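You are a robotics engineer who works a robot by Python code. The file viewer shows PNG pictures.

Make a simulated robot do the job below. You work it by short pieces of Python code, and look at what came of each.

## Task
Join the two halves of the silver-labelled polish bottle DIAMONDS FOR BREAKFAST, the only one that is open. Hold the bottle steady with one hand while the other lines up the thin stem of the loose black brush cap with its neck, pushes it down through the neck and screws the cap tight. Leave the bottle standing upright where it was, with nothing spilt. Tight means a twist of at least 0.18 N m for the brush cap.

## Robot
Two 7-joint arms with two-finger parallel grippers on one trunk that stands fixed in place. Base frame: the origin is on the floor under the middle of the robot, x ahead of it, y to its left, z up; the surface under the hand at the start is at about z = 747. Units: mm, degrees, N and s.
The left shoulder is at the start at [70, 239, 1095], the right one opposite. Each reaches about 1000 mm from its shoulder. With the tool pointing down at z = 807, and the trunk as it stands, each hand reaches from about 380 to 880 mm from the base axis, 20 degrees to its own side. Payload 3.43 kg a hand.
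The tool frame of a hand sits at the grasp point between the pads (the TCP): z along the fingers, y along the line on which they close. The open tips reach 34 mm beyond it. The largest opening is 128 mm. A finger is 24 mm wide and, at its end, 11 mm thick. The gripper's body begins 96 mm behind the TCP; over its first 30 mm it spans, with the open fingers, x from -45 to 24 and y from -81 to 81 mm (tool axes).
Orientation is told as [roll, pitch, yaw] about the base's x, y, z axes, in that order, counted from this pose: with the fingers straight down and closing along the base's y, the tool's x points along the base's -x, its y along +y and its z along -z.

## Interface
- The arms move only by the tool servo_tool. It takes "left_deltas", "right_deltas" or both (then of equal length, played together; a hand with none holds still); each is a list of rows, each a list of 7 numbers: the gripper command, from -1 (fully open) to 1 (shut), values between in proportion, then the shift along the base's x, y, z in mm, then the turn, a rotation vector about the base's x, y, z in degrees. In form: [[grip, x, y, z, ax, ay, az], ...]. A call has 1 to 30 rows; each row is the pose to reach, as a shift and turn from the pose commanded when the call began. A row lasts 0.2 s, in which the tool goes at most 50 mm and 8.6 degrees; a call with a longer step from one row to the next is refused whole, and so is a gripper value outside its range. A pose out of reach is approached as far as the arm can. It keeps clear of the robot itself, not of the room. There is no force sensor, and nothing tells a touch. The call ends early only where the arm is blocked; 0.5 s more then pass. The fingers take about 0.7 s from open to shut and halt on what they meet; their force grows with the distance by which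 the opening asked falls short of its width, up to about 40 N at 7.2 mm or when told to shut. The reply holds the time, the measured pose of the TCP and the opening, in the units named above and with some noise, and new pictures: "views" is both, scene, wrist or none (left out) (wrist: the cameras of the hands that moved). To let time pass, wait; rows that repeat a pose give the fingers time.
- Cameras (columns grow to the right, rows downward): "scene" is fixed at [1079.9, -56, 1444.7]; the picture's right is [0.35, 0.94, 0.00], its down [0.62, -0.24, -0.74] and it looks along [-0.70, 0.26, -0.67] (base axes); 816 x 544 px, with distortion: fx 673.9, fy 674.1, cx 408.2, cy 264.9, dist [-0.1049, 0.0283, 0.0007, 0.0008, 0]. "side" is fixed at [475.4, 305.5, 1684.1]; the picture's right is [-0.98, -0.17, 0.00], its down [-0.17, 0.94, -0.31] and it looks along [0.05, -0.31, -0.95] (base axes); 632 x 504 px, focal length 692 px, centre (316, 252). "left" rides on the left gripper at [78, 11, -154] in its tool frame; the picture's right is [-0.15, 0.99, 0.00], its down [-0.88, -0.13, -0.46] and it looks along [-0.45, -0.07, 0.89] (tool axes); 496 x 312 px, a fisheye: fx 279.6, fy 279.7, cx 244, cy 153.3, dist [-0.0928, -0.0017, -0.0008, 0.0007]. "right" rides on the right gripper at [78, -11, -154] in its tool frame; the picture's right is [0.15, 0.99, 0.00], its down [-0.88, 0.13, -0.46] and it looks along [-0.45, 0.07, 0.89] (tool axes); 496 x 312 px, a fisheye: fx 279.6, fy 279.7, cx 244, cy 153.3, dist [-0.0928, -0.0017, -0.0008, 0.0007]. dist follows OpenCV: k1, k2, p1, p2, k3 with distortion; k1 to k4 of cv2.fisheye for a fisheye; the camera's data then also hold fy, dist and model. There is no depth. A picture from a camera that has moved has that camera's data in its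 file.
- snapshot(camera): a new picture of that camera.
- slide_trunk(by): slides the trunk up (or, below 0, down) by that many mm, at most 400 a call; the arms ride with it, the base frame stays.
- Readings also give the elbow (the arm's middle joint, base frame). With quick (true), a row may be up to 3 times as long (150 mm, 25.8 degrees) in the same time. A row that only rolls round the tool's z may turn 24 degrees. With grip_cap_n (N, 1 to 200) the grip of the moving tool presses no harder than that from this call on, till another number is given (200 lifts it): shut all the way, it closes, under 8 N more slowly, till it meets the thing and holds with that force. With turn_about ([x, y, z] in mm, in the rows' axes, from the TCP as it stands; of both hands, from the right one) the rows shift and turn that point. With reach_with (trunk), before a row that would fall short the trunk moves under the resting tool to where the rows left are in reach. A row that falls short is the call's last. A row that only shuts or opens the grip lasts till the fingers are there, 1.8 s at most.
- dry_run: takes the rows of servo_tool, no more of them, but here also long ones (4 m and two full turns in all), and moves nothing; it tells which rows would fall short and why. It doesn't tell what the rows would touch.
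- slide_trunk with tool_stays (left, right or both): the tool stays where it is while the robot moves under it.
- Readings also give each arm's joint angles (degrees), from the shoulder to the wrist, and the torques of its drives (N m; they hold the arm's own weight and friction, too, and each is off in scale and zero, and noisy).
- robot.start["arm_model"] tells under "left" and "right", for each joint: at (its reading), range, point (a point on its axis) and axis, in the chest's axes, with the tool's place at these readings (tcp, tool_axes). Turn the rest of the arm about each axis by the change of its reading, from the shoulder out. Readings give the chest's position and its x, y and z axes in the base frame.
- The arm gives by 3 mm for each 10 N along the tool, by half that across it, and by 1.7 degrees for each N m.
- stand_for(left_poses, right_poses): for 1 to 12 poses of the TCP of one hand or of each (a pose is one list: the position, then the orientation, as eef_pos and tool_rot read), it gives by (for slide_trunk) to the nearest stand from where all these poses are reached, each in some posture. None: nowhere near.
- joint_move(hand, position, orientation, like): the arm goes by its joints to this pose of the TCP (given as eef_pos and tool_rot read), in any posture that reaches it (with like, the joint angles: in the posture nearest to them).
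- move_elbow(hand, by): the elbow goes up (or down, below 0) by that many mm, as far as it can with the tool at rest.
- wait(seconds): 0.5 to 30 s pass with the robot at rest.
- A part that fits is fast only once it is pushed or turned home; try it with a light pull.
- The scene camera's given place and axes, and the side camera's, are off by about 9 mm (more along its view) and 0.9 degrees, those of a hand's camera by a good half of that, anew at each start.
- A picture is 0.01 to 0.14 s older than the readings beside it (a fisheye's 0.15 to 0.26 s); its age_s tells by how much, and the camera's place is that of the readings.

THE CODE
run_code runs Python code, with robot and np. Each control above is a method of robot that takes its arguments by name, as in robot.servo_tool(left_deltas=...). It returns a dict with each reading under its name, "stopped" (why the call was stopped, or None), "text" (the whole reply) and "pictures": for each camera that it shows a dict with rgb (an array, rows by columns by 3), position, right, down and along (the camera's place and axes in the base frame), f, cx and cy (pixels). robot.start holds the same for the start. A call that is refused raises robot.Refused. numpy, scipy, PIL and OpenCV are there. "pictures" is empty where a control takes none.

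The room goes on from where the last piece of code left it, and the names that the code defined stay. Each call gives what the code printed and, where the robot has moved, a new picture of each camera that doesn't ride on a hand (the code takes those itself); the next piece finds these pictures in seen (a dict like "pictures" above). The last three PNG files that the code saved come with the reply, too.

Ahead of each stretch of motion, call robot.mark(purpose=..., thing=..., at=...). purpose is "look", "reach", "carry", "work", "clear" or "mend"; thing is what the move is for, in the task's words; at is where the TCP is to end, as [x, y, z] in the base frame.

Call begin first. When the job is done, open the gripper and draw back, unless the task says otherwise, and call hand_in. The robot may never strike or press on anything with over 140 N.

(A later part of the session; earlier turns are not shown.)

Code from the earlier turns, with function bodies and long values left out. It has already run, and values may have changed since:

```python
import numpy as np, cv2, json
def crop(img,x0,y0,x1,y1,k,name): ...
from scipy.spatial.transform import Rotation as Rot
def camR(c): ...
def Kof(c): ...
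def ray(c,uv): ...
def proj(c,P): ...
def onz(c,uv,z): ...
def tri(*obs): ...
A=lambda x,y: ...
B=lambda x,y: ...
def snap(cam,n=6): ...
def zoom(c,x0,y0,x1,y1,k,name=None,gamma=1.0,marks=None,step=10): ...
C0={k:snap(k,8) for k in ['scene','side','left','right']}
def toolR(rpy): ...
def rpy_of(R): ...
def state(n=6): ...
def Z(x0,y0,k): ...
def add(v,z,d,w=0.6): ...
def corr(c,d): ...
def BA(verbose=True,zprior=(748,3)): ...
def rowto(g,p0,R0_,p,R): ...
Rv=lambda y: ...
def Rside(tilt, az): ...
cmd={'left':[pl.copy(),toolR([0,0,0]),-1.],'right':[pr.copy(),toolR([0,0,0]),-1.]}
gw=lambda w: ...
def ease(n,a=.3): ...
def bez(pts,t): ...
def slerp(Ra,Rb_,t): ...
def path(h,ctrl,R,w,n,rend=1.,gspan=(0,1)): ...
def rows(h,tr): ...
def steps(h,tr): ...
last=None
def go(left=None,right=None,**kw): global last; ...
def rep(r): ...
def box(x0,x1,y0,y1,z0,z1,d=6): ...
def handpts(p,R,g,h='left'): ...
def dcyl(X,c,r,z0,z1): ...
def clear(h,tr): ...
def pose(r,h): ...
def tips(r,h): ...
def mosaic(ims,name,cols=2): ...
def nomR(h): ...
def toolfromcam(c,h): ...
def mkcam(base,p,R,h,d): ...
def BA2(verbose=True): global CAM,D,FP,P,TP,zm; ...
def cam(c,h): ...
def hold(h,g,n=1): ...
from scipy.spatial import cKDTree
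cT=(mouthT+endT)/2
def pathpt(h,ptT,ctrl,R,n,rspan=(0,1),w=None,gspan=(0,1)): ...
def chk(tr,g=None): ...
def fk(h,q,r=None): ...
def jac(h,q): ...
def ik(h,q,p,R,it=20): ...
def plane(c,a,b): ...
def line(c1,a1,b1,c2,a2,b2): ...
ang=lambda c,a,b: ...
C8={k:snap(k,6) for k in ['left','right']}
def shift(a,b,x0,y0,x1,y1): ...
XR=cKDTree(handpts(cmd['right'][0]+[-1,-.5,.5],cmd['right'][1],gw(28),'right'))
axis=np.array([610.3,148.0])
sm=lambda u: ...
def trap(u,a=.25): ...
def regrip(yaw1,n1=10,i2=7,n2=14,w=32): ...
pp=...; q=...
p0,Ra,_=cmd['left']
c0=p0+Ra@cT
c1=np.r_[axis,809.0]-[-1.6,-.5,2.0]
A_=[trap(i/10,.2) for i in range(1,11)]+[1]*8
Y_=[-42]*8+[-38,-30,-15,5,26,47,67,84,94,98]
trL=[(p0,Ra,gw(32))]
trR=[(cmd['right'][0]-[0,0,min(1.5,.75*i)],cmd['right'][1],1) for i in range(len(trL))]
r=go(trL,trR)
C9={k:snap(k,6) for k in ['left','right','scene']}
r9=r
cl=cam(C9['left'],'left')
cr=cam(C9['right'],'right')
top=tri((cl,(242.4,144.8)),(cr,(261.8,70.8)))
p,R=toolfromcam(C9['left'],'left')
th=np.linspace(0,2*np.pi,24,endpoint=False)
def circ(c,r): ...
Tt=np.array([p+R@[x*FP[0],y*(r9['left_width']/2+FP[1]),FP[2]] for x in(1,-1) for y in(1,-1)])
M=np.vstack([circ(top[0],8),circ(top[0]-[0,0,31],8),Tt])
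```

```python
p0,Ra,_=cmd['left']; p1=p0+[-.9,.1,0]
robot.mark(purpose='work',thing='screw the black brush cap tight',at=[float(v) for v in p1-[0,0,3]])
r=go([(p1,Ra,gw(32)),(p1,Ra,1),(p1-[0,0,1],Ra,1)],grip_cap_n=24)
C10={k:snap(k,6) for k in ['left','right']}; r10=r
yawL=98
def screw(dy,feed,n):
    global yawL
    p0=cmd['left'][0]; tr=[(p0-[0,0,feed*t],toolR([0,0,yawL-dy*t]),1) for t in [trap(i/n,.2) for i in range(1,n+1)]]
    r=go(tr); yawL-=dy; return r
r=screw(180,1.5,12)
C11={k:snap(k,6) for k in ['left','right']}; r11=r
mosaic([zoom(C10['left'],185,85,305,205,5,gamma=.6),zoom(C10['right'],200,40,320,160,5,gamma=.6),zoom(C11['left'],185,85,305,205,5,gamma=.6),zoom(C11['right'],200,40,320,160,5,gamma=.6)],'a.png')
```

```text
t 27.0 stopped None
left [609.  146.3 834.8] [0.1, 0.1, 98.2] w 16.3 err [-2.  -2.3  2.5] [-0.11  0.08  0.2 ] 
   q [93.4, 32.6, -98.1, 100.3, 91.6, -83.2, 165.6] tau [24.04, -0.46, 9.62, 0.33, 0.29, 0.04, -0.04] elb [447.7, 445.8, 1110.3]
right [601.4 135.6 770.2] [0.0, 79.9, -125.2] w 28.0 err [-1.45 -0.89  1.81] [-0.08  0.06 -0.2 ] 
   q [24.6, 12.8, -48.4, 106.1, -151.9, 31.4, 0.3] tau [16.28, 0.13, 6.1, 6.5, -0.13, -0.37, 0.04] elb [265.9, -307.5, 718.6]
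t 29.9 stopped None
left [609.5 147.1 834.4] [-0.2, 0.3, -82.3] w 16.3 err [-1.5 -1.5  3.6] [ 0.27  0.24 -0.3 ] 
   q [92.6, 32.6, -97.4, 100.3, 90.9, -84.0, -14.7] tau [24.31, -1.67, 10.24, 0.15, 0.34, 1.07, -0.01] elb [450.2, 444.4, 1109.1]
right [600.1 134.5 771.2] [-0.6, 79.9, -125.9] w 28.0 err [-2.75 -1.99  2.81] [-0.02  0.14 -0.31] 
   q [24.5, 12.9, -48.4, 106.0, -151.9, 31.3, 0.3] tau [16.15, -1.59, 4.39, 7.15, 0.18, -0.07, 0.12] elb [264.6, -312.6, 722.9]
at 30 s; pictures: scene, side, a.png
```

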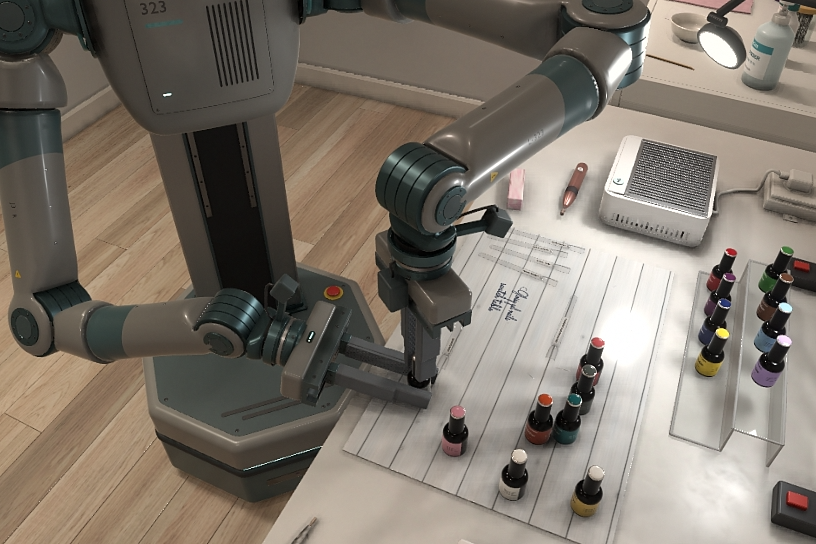

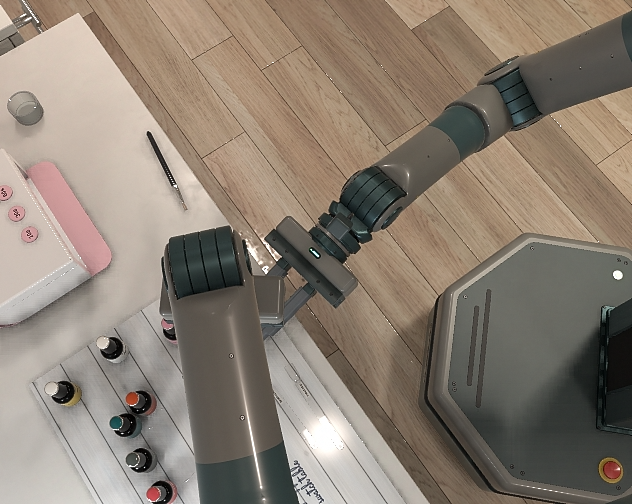

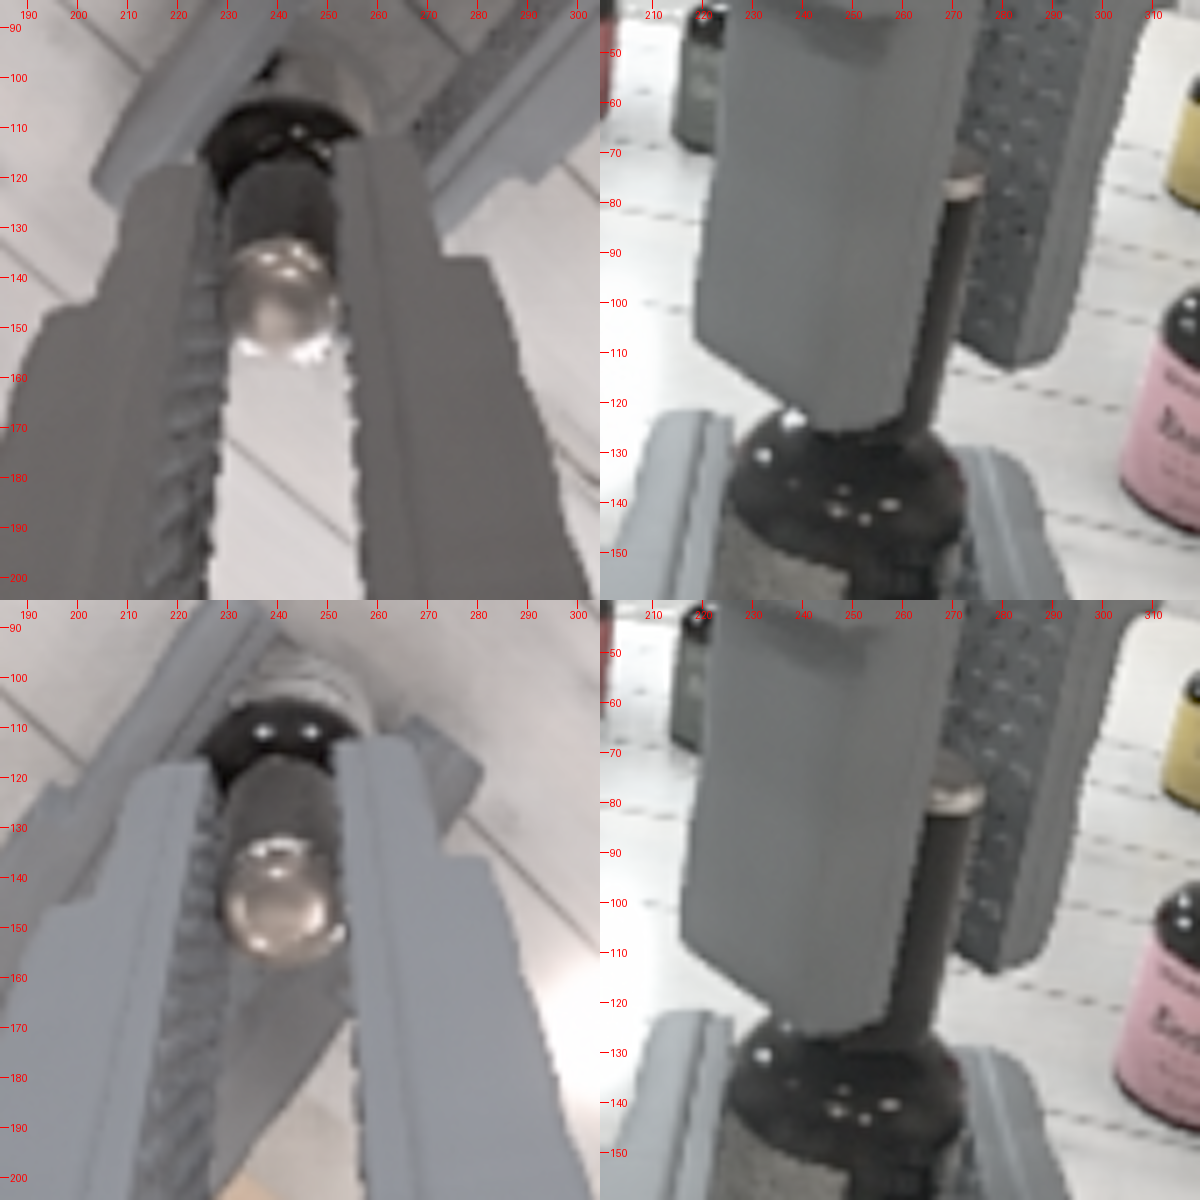

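```python
axc=p1[:2]+[-.17,1.24]; ecc=1.25
def screw(dy,feed,n,g=1):
    global yawL
    p0,Ra,_=cmd['left']; a0=(p0-Ra@[ecc,0,0])[:2]; tr=[]
    for i in range(1,n+1):
        t=trap(i/n,.2); R=toolR([0,0,yawL-dy*t]); a=a0+(axc-a0)*min(1,i/4)
        tr.append((np.r_[a,p0[2]-feed*t]+R@[ecc,0,0],R,g))
    r=go(tr); yawL-=dy; return r
r=screw(150,1.25,11)
C12={k:snap(k,6) for k in ['left','right']}; r12=r
mosaic([zoom(C12['left'],185,85,305,205,6,gamma=.6),zoom(C12['right'],200,50,320,190,6,gamma=.6)],'a.png')
```

```text
t 32.6 stopped None
left [611.1 147.1 832.5] [-0.1, 0.1, 127.9] w 16.3 err [-0.5  -1.75  2.95] [-0.02 -0.14 -0.1 ] 
   q [91.6, 32.8, -96.1, 100.4, 90.2, -84.5, -164.5] tau [23.76, 0.61, 9.09, 0.06, 0.13, -0.13, 0.03] elb [449.1, 443.6, 1102.4]
right [599.9 136.1 770.8] [-0.2, 79.9, -125.6] w 28.0 err [-2.95 -0.39  2.41] [-0.06  0.09 -0.4 ] 
   q [24.6, 12.8, -48.5, 106.0, -152.0, 31.4, 0.4] tau [16.42, -0.13, 5.89, 6.66, 0.16, -0.39, 0.02] elb [267.9, -311.4, 716.6]
at 33 s; pictures: scene, side, a.png
```

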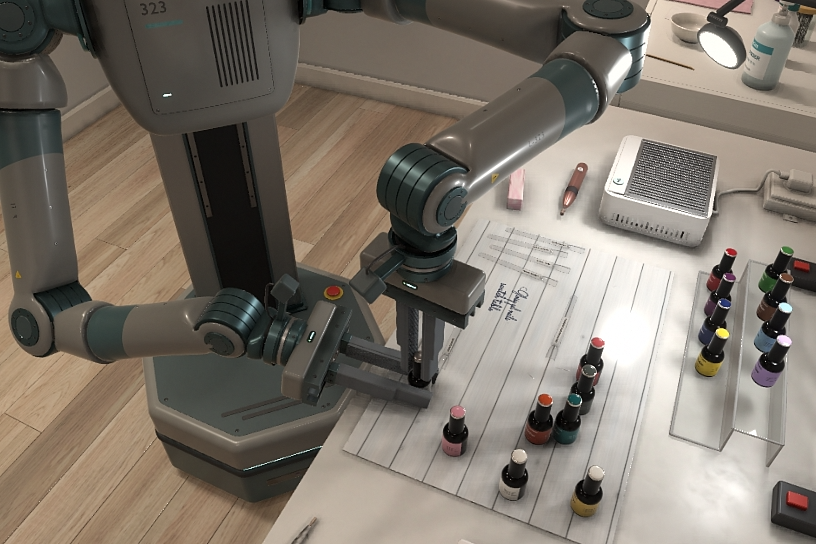

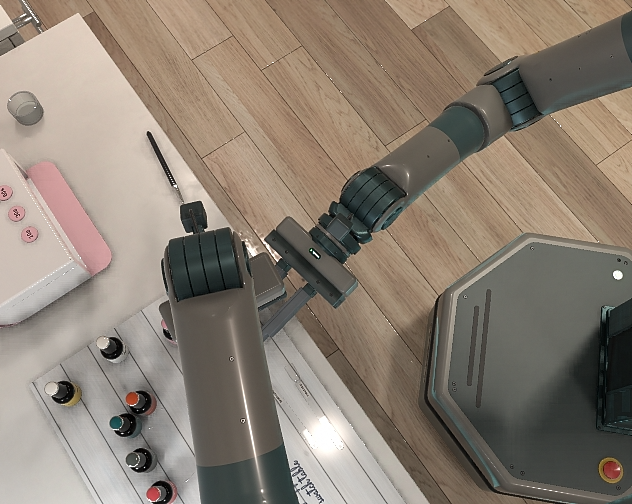

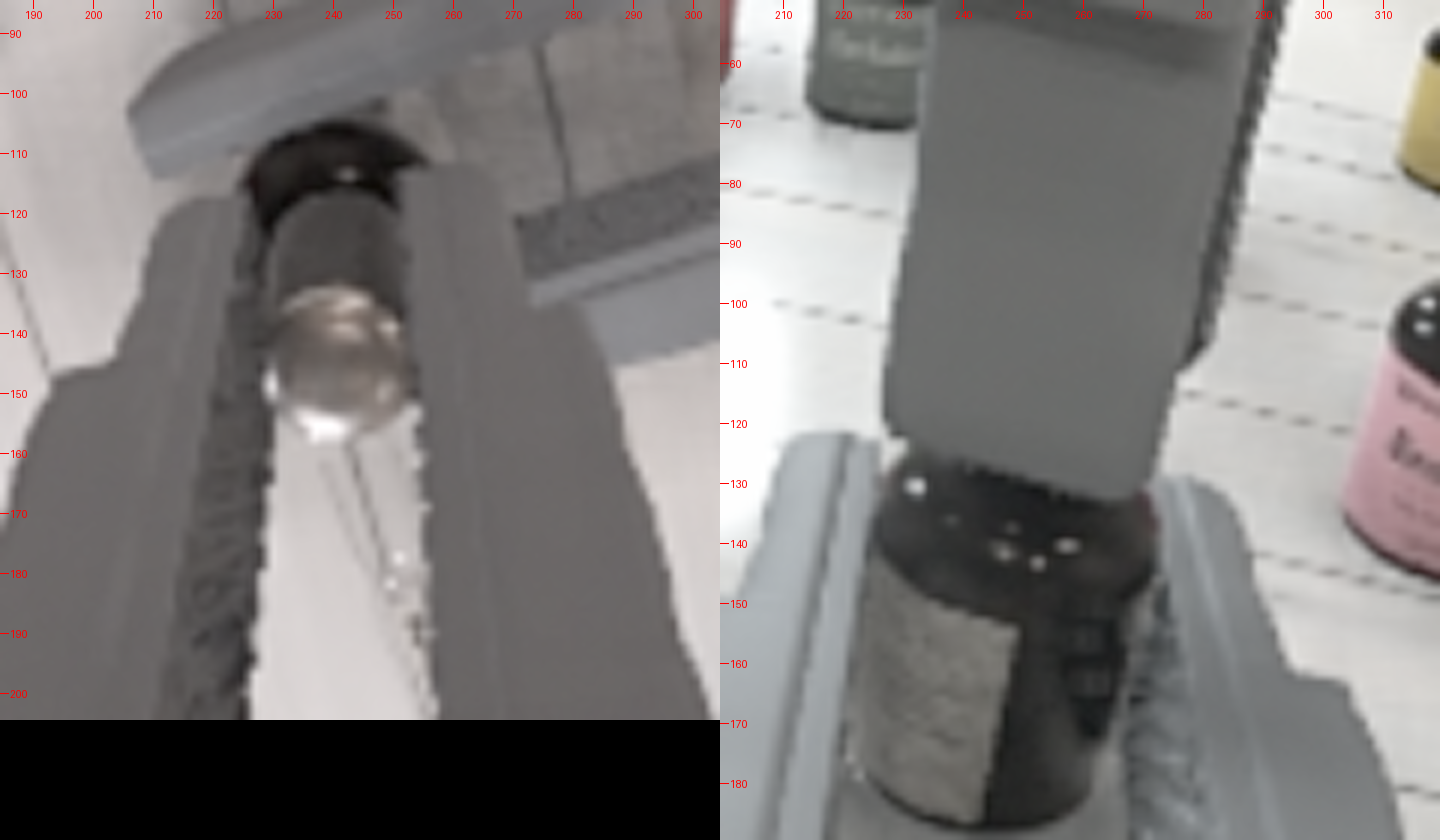

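```python
p0,Ra,_=cmd['left']; p2=np.r_[axc,p0[2]+.5]
tr=[(p0,Ra,gw(27))]; n=15
for i in range(1,n+1):
    t=trap(i/n,.15); tr.append((p0+(p2-p0)*t,toolR([0,0,yawL+287*t]),gw(27)))
robot.mark(purpose='work',thing='screw the black brush cap tight (second stroke)',at=[float(v) for v in p2])
r=go(tr); yawL+=287
C13={k:snap(k,6) for k in ['left','right']}; r13=r
mosaic([zoom(C13['left'],195,95,295,195,7,gamma=.6),zoom(C13['right'],210,55,310,155,7,gamma=.5)],'a.png')
```

```text
t 36.6 stopped None
left [609.3 148.8 832.6] [0.1, 0.1, 55.0] w 27.3 err [-1.53 -1.04  2.55] [-0.02  0.14 -0.  ] 
   q [93.1, 32.7, -98.0, 100.5, 91.3, -83.4, 122.5] tau [25.33, -0.43, 10.4, -0.39, 0.06, -0.04, -0.01] elb [448.0, 441.7, 1110.7]
right [600.1 136.1 770.9] [-0.4, 79.9, -125.6] w 28.0 err [-2.75 -0.39  2.51] [-0.04  0.11 -0.21] 
   q [24.6, 12.8, -48.4, 106.2, -151.9, 31.6, 0.4] tau [16.47, -0.23, 5.75, 6.94, -0.11, -0.07, 0.03] elb [265.6, -309.5, 717.1]
at 37 s; pictures: scene, side, a.png
```

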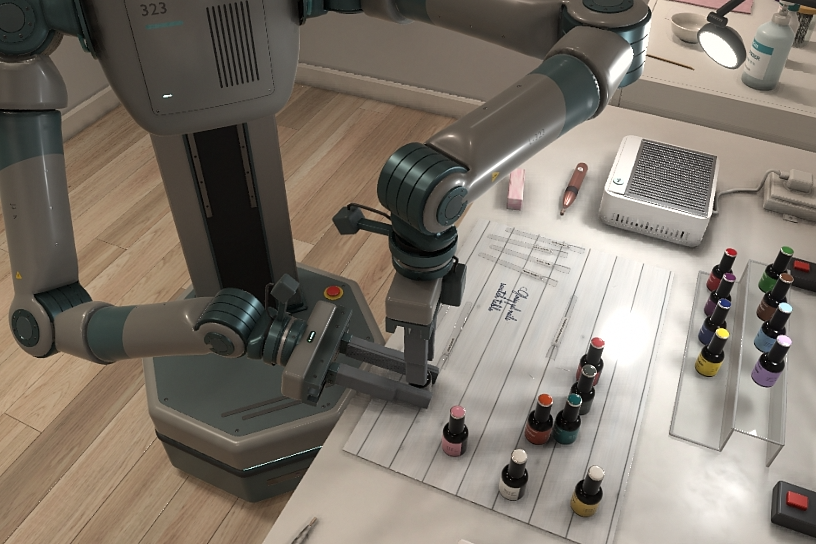

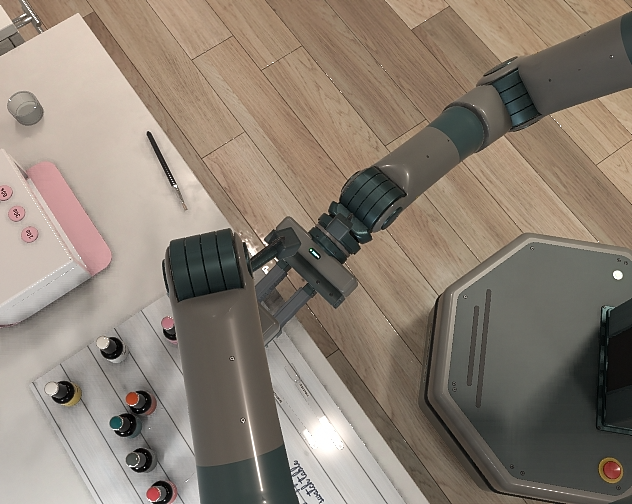

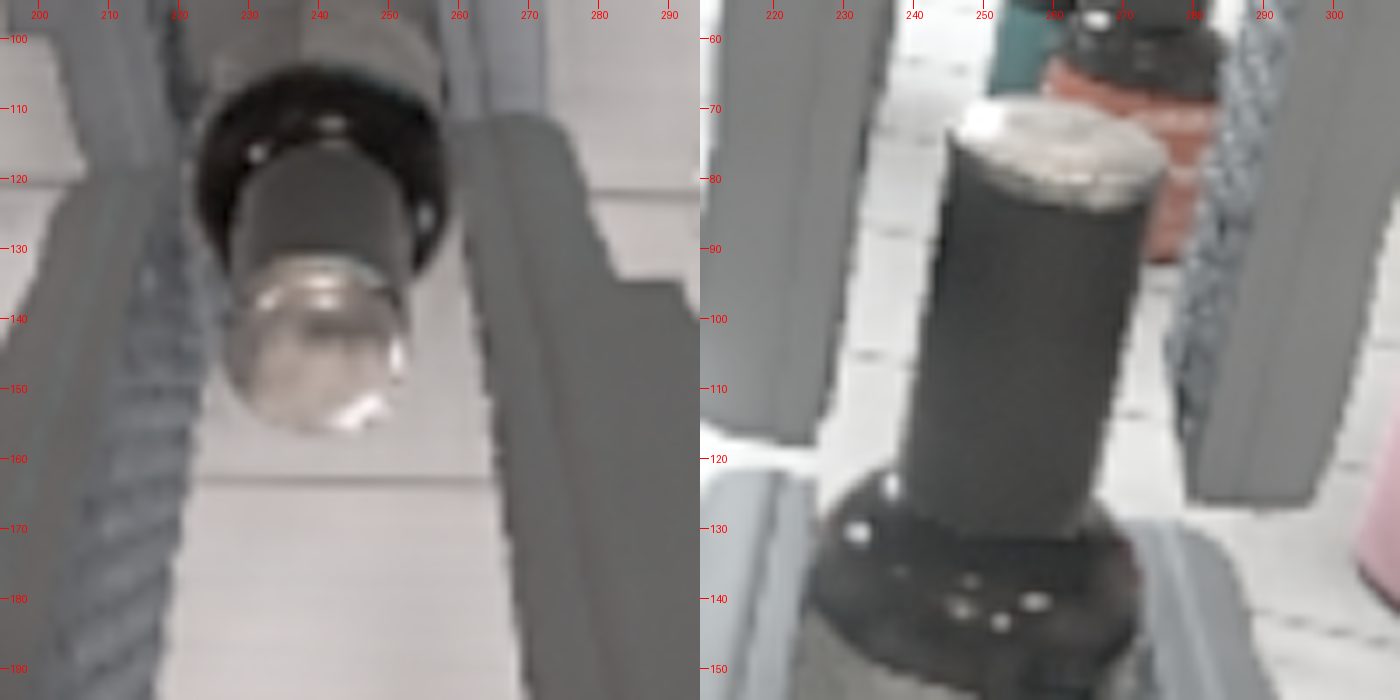

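```python
p0,Ra,_=cmd['left']; axc=axc+[.5,-.35]; ecc=0.; p1=np.r_[axc,p0[2]]
r=go([(p1,Ra,gw(27)),(p1,Ra,1),(p1-[0,0,.4],Ra,1)],grip_cap_n=24)
C14={k:snap(k,4) for k in ['left','right']}
r=screw(110,.9,8)
C15={k:snap(k,4) for k in ['left','right']}
mosaic([zoom(C14['left'],195,95,295,195,6,gamma=.6),zoom(C14['right'],210,60,310,190,5,gamma=.5),zoom(C15['left'],195,95,295,195,6,gamma=.6),zoom(C15['right'],210,60,310,190,5,gamma=.5)],'a.png')
```

```text
t 37.8 stopped None
left [609.  149.2 832.1] [0.2, 0.0, 54.9] w 16.3 err [-2.33 -0.29  2.45] [ 0.11  0.16 -0.1 ] 
   q [93.0, 32.6, -97.9, 100.1, 91.4, -83.5, 122.2] tau [24.79, -1.35, 10.15, -0.69, -0.08, 0.44, 0.01] elb [447.3, 441.8, 1109.2]
right [600.1 136.1 770.8] [-0.7, 79.9, -125.8] w 28.0 err [-2.75 -0.39  2.41] [-0.01  0.16 -0.11] 
   q [24.6, 12.8, -48.4, 106.1, -151.8, 31.5, 0.4] tau [16.25, -1.24, 5.49, 6.94, 0.05, -0.26, -0.07] elb [265.6, -309.5, 717.1]
t 40.1 stopped None
left [610.3 147.2 831.9] [0.0, -0.2, -54.6] w 16.3 err [-1.03 -2.29  3.15] [-0.16 -0.12  0.4 ] 
   q [91.7, 32.9, -96.6, 100.5, 90.1, -84.0, 12.9] tau [24.91, 1.22, 9.44, 0.05, -0.08, -0.5, -0.22] elb [445.1, 444.2, 1106.6]
right [600.1 136.3 770.9] [-0.4, 79.9, -125.5] w 28.0 err [-2.75 -0.19  2.51] [-0.04  0.11 -0.11] 
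   q [24.3, 12.6, -48.3, 105.8, -151.9, 31.2, -0.1] tau [17.95, 0.82, 7.06, 6.62, -0.11, -0.45, -0.01] elb [264.7, -308.6, 718.2]
at 40 s; pictures: scene, side, a.png
```

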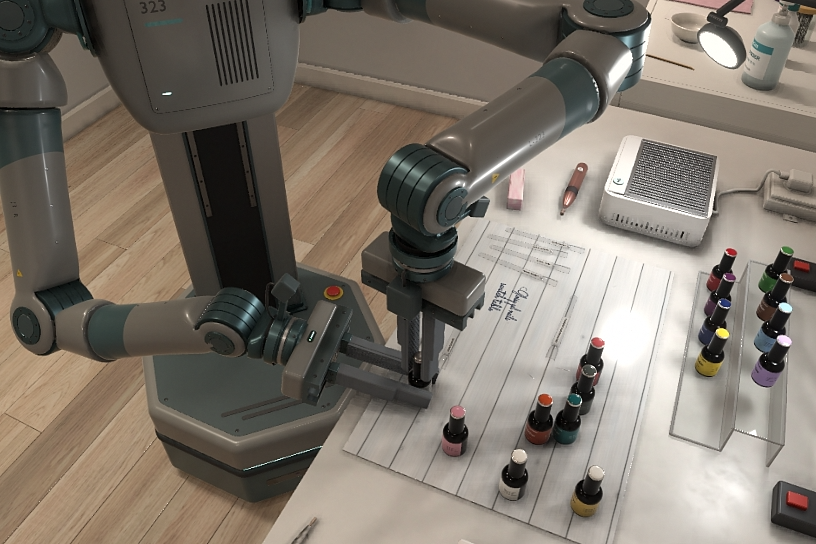

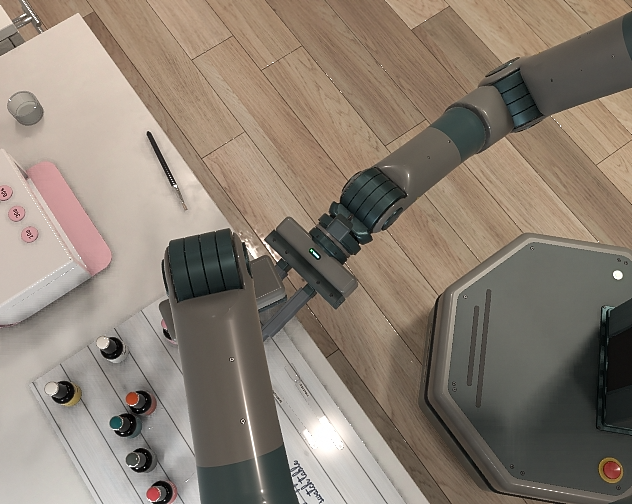

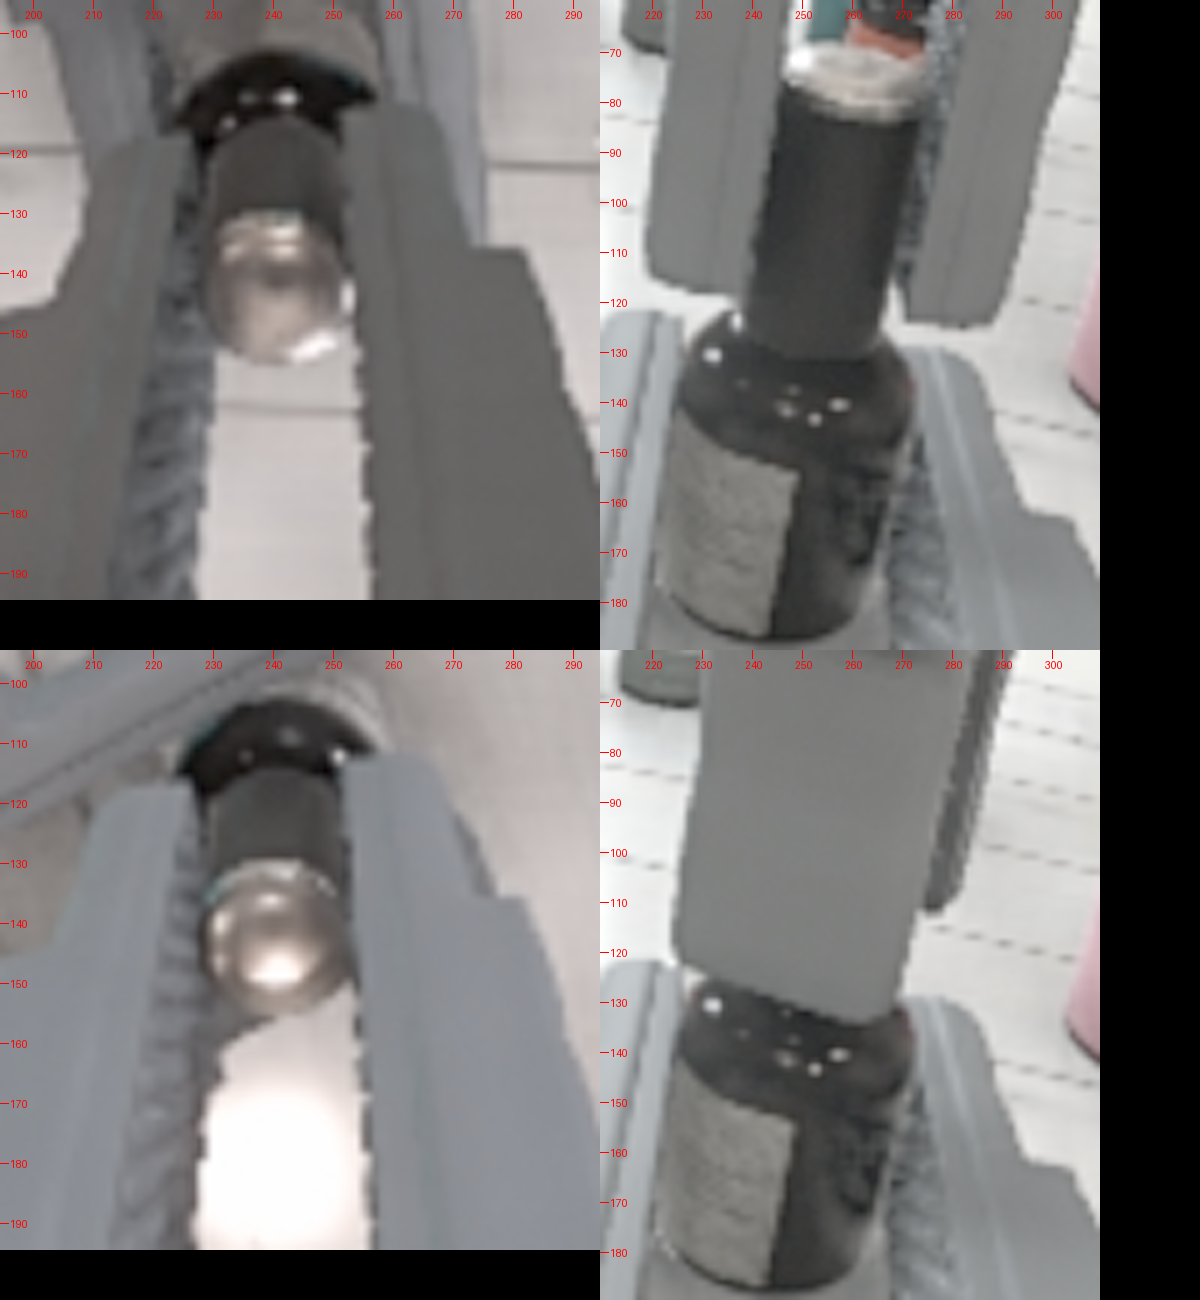

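```python
r=screw(10,0,2)
t=[r['left_joint torques'][6]]
r=robot.wait(seconds=0.5); last=r; rep(r); t.append(r['left_joint torques'][6]); print(t)
C16={k:snap(k,4) for k in ['left','right']}
print('label',shift(C14['right'],C16['right'],235,150,256,182))
```

```text
t 41.1 stopped None
left [609.9 147.1 831.9] [0.1, -0.3, -64.6] w 16.3 err [-1.43 -2.39  3.15] [-0.23 -0.22  0.4 ] 
   q [92.7, 32.8, -97.7, 100.4, 91.0, -83.2, 2.7] tau [24.3, 0.55, 9.25, -0.8, -0.46, -0.5, -0.2] elb [446.5, 445.9, 1106.9]
right [600.2 136.4 770.8] [-0.9, 80.0, -126.1] w 27.2 err [-2.65 -0.09  2.41] [ 0.09  0.13 -0.21] 
   q [24.4, 12.6, -48.2, 106.0, -151.7, 31.4, 0.1] tau [16.94, 0.53, 7.1, 6.24, -0.15, 0.01, -0.15] elb [265.9, -311.0, 717.1]
t 41.6 stopped None
left [610.1 147.1 831.9] [0.0, -0.2, -64.7] w 16.3 err [-1.23 -2.39  3.15] [-0.18 -0.08  0.3 ] 
   q [92.7, 32.8, -97.6, 100.4, 91.0, -83.2, 2.6] tau [24.72, 0.67, 8.77, -1.05, -0.55, -0.38, -0.18] elb [448.5, 443.8, 1108.1]
right [600.3 136.4 770.8] [-0.9, 80.0, -126.1] w 27.2 err [-2.55 -0.09  2.41] [ 0.09  0.13 -0.21] 
   q [24.5, 12.6, -48.2, 106.0, -151.7, 31.4, 0.1] tau [16.54, 1.99, 6.01, 6.35, -0.19, -0.18, -0.22] elb [265.9, -311.0, 717.1]
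[-0.2, -0.18]
label [-4.71 -1.39  0.97]
at 42 s; pictures: scene, side
```

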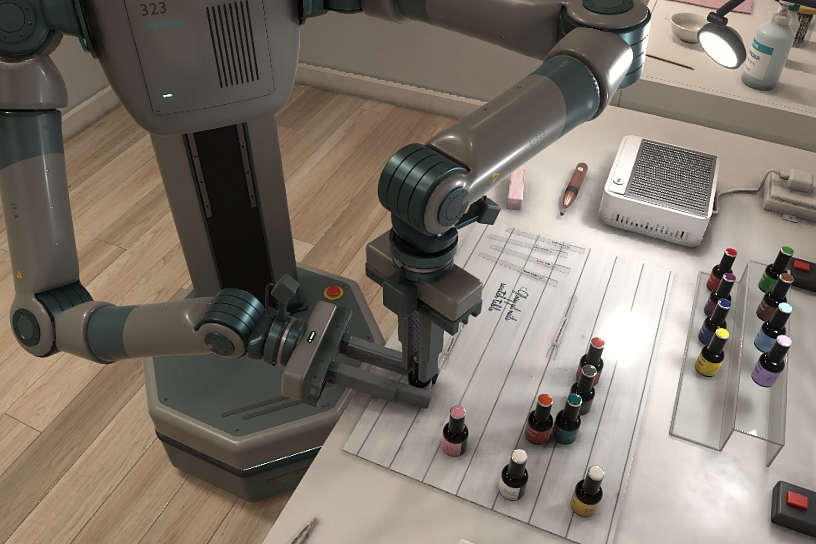

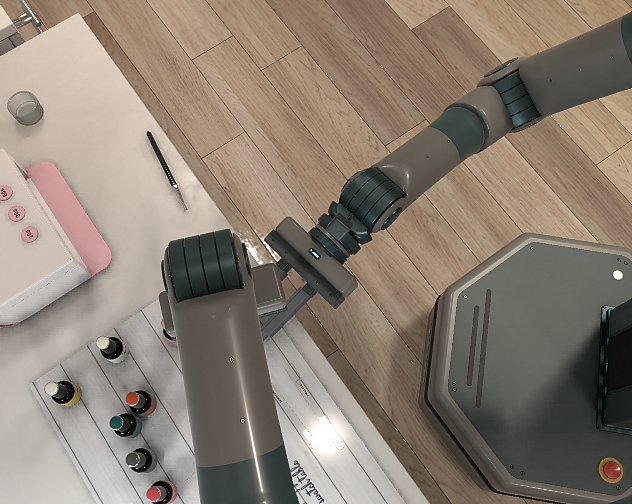

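```python
mosaic([zoom(C15['right'],205,100,295,200,7,gamma=.5),zoom(C16['right'],205,100,295,200,7,gamma=.5),zoom(C15['left'],200,90,290,170,7,gamma=.6),zoom(C16['left'],200,90,290,170,7,gamma=.6)],'a.png')
print('label 14->15',shift(C14['right'],C15['right'],235,150,256,182),'highlights',shift(C15['right'],C16['right'],240,136,262,148))
cr=cam(C16['right'],'right')
def lab(uv):
    d=ray(cr,uv);o=cr['position'];c=np.array([609.0,148.0]); a=d[:2]@d[:2];b=2*d[:2]@(o[:2]-c);cc=(o[:2]-c)@(o[:2]-c)-14.3**2
    t=(-b-np.sqrt(b*b-4*a*cc))/(2*a); X=o+t*d; return np.degrees(np.arctan2(*(X[:2]-c)[::-1])),X[2]
print(lab((246.3,168)),lab((241.6,167)))
```

```text
label 14->15 [-0.22 -0.14  0.99] highlights [-0.1   0.1   0.79]
(np.float64(-124.22734017863023), np.float64(770.1076623569513)) (np.float64(-135.535747276117), np.float64(770.2393168438703))
at 42 s; pictures: a.png
```

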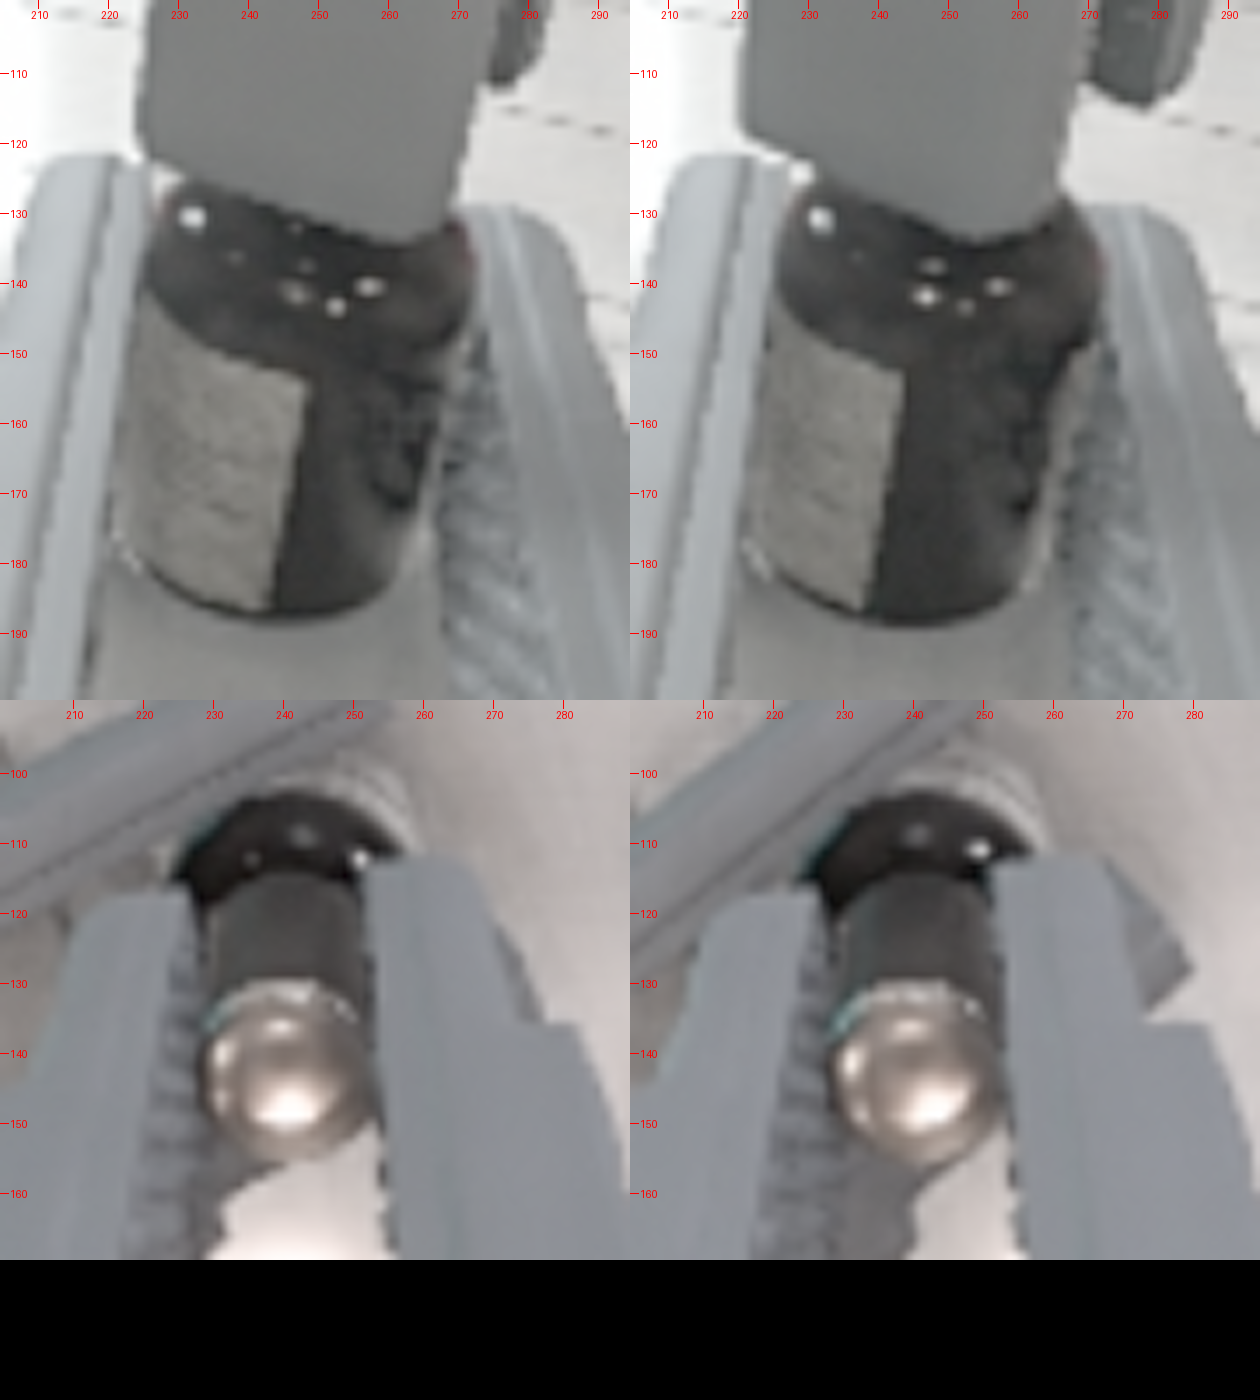

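```python
pL0,RL0,_=cmd['left'];pR0,RR0,_=cmd['right']
r=go([(pL0-[0,0,z],RL0,1) for z in(0,.8,1.5)],[(pR0-[0,0,z],RR0,1) for z in(0,.3,.6)],grip_cap_n=200)
C17={k:snap(k,4) for k in ['right']}
r=screw(5,0,2)
C18={k:snap(k,4) for k in ['left','right']}
print('label',shift(C16['right'],C17['right'],232,150,252,182),shift(C17['right'],C18['right'],232,150,252,182))
```

```text
t 42.2 stopped None
left [610.2 147.2 831.9] [-0.2, -0.4, -64.5] w 16.0 err [-1.13 -2.29  4.65] [-0.45  0.01  0.5 ] 
   q [92.7, 32.9, -97.6, 100.4, 91.0, -83.2, 2.8] tau [23.66, 0.16, 8.57, -0.77, -0.28, -0.54, -0.08] elb [447.6, 446.7, 1107.8]
right [600.8 136.1 771. ] [-0.8, 79.9, -125.8] w 27.0 err [-2.05 -0.39  3.21] [-0.    0.17 -0.01] 
   q [24.7, 12.9, -48.5, 105.8, -151.2, 31.1, -0.1] tau [17.33, 2.53, 6.64, 6.61, -0.19, -0.25, -0.06] elb [265.8, -312.2, 715.5]
t 43.1 stopped None
left [610.5 146.8 831.8] [-0.1, 0.0, -69.2] w 16.0 err [-0.83 -2.69  4.55] [-0.03  0.09  0.8 ] 
   q [92.6, 32.7, -97.5, 100.2, 91.0, -83.5, -1.9] tau [24.43, 0.84, 8.08, -0.41, -0.32, -0.69, -0.34] elb [444.6, 441.9, 1106.8]
right [600.9 136.  770.9] [-1.8, 80.1, -126.8] w 27.0 err [-1.95 -0.49  3.11] [ 0.26  0.19 -0.03] 
   q [24.6, 12.7, -48.3, 105.8, -151.4, 31.1, 0.0] tau [16.27, 1.24, 6.66, 6.52, -0.25, -0.09, -0.21] elb [266.5, -311.5, 718.8]
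label [0.01 0.08 1.  ] [-0.    0.03  1.  ]
at 43 s; pictures: scene, side
```

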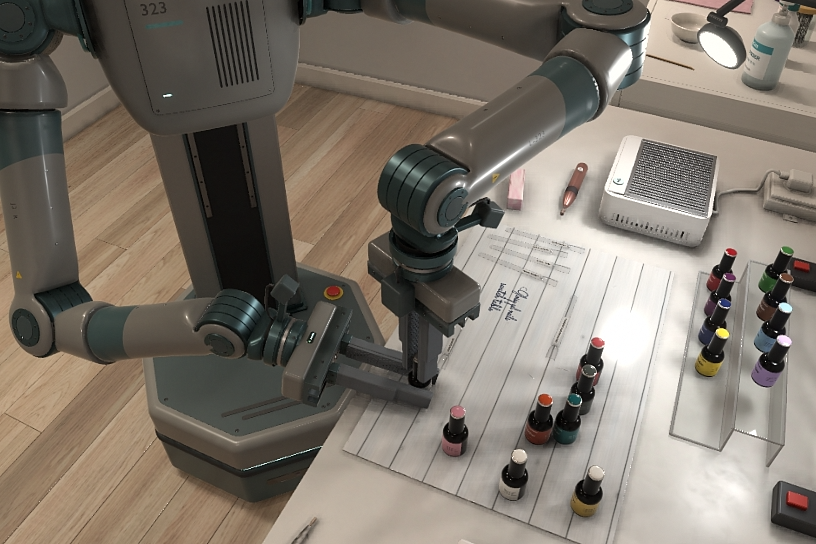

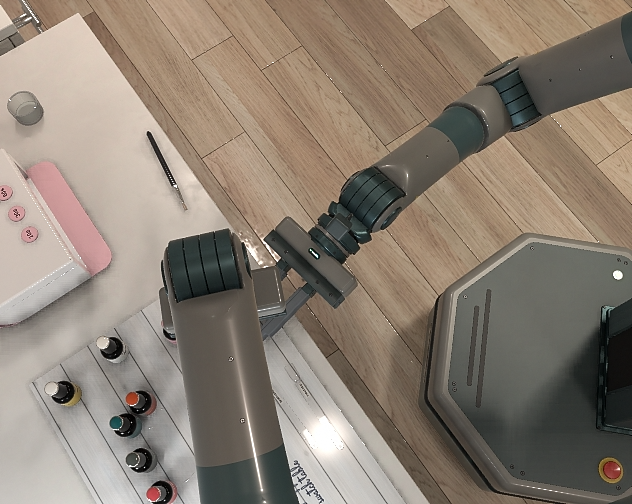

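```python
t=[-0.34]
for i in range(2):
    r=robot.wait(seconds=0.5); last=r; t.append(r['left_joint torques'][6]); print(r['left_tool_rot'],r['left_joint torques'],r['right_joint torques'])
print(t,np.mean(t))
C19={k:snap(k,4) for k in ['right']}
print('label',shift(C17['right'],C19['right'],232,150,252,182))
```

```text
[-0.1, -0.2, -69.2] [23.61, 1.34, 8.45, -0.61, -0.38, -0.46, -0.3] [17.28, 1.68, 6.35, 7.17, -0.2, -0.19, -0.06]
[-0.1, -0.2, -69.2] [23.79, 0.83, 8.14, -1.24, -0.3, -0.45, -0.3] [16.86, 1.9, 6.67, 5.69, -0.23, -0.05, -0.15]
[-0.34, -0.3, -0.3] -0.3133333333333333
label [-0.01  0.02  1.  ]
at 44 s; pictures: scene, side
```

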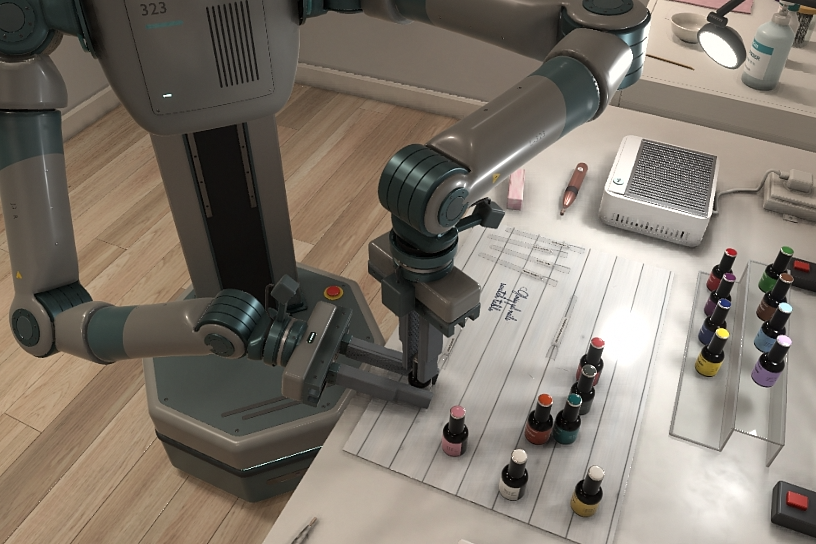

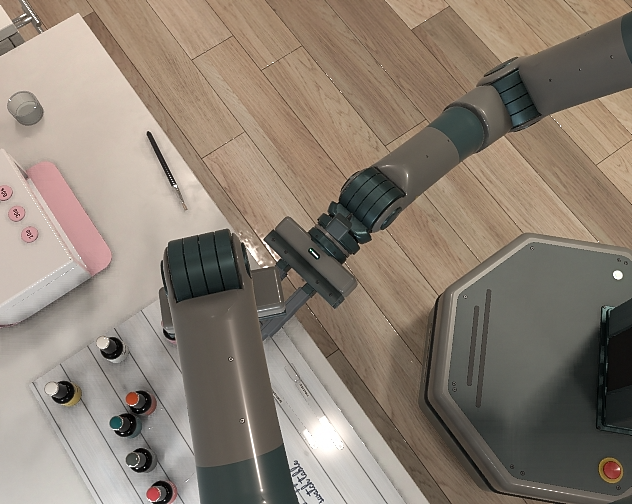

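```python
pL0,RL0,_=cmd['left'];pR0,RR0,_=cmd['right']
N=15
trL=[(pL0+[0,0,1.5],RL0,gw(36)),(pL0+[0,0,3],RL0,gw(44))]
eL=ease(10)
for t in eL: trL.append((bez([pL0+[0,0,3],pL0+[0,0,90],pL0+[-45,90,135]],t),RL0,gw(44+46*t)))
trL+= [trL[-1]]*(N-len(trL))
trR=[(pR0+[0,0,min(1.5,.5*i)],RR0,1) for i in range(4)]+[(pR0+[0,0,1.5],RR0,gw(w)) for w in(44,56)]
for t in ease(9): trR.append((bez([pR0+[0,0,1.5],pR0-RR0[:,2]*70+[0,0,2],pR0-RR0[:,2]*115+[0,0,30]],t),RR0,gw(56+34*t)))
print(len(trL),len(trR),steps('left',trL),steps('right',trR))
print(np.c_[clear('left',trL),clear('right',trR)].round(0))
print([cKDTree(handpts(*b,'right')).query(handpts(*a))[0].min().round(0) for a,b in zip(trL,trR)])
d=robot.dry_run(left_deltas=rows('left',trL),right_deltas=rows('right',trR))['text']; print(d)
if 'every row' in d:
    robot.mark(purpose='clear',thing='closed polish bottle',at=[float(v) for v in trL[-1][0]])
    r=go(trL,trR)
    C20={k:snap(k,8) for k in ['scene','side','left','right']}
    mosaic([zoom(C0['scene'],380,320,620,520,3,step=20),zoom(C20['scene'],380,320,620,520,3,step=20),zoom(C20['right'],180,20,340,160,4,gamma=.7,step=20),zoom(C20['side'],130,280,370,480,3,step=20)],'a.png')
```

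```text
15 15 (np.float64(23.841412183324586), np.float64(0.0)) (np.float64(18.398846181053674), np.float64(0.0))
[[ 45.  40.   8.   1.  50.   0.]
 [ 47.  37.  10.   1.  50.   0.]
 [ 52.  38.  15.   2.  50.   0.]
 [ 67.  41.  23.   2.  50.   0.]
 [ 87.  42.  41.   2.  33.   7.]
 [106.  53.  60.   2.  29.  13.]
 [123.  69.  78.   3.  34.  13.]
 [140.  87.  96.   6.  46.  15.]
 [154. 107. 115.  11.  62.  21.]
 [167. 127. 135.  17.  78.  33.]
 [176. 135. 150.  24.  93.  47.]
 [179. 138. 156.  32. 109.  62.]
 [179. 138. 156.  41. 124.  77.]
 [179. 138. 156.  48. 134.  87.]
 [179. 138. 156.  52. 138.  91.]]
[np.float64(10.0), np.float64(11.0), np.float64(15.0), np.float64(30.0), np.float64(49.0), np.float64(67.0), np.float64(85.0), np.float64(101.0), np.float64(117.0), np.float64(135.0), np.float64(147.0), np.float64(150.0), np.float64(149.0), np.float64(148.0), np.float64(148.0)]
every row is in reach
t 47.9 stopped None
left [565.9 237.7 965.2] [-0.1, -0.2, -69.8] w 90.0 err [-0.43 -1.79  2.95] [-0.22  0.03  0.2 ] 
   q [104.1, 45.7, -92.4, 108.9, 101.8, -93.9, -6.4] tau [21.95, -2.84, 9.83, -1.81, -0.03, 0.0, -0.02] elb [382.3, 522.9, 1170.3]
right [534.9  43.4 819.4] [-1.1, 79.8, -126.0] w 89.9 err [-2.99 -0.32  1.64] [-0.05  0.27  0.08] 
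   q [18.6, 24.6, -42.4, 126.0, -149.0, 38.8, 3.9] tau [14.48, 3.82, 6.63, 8.18, -0.08, -1.0, 0.05] elb [222.5, -398.3, 725.6]
at 48 s; pictures: scene, side, a.png
```

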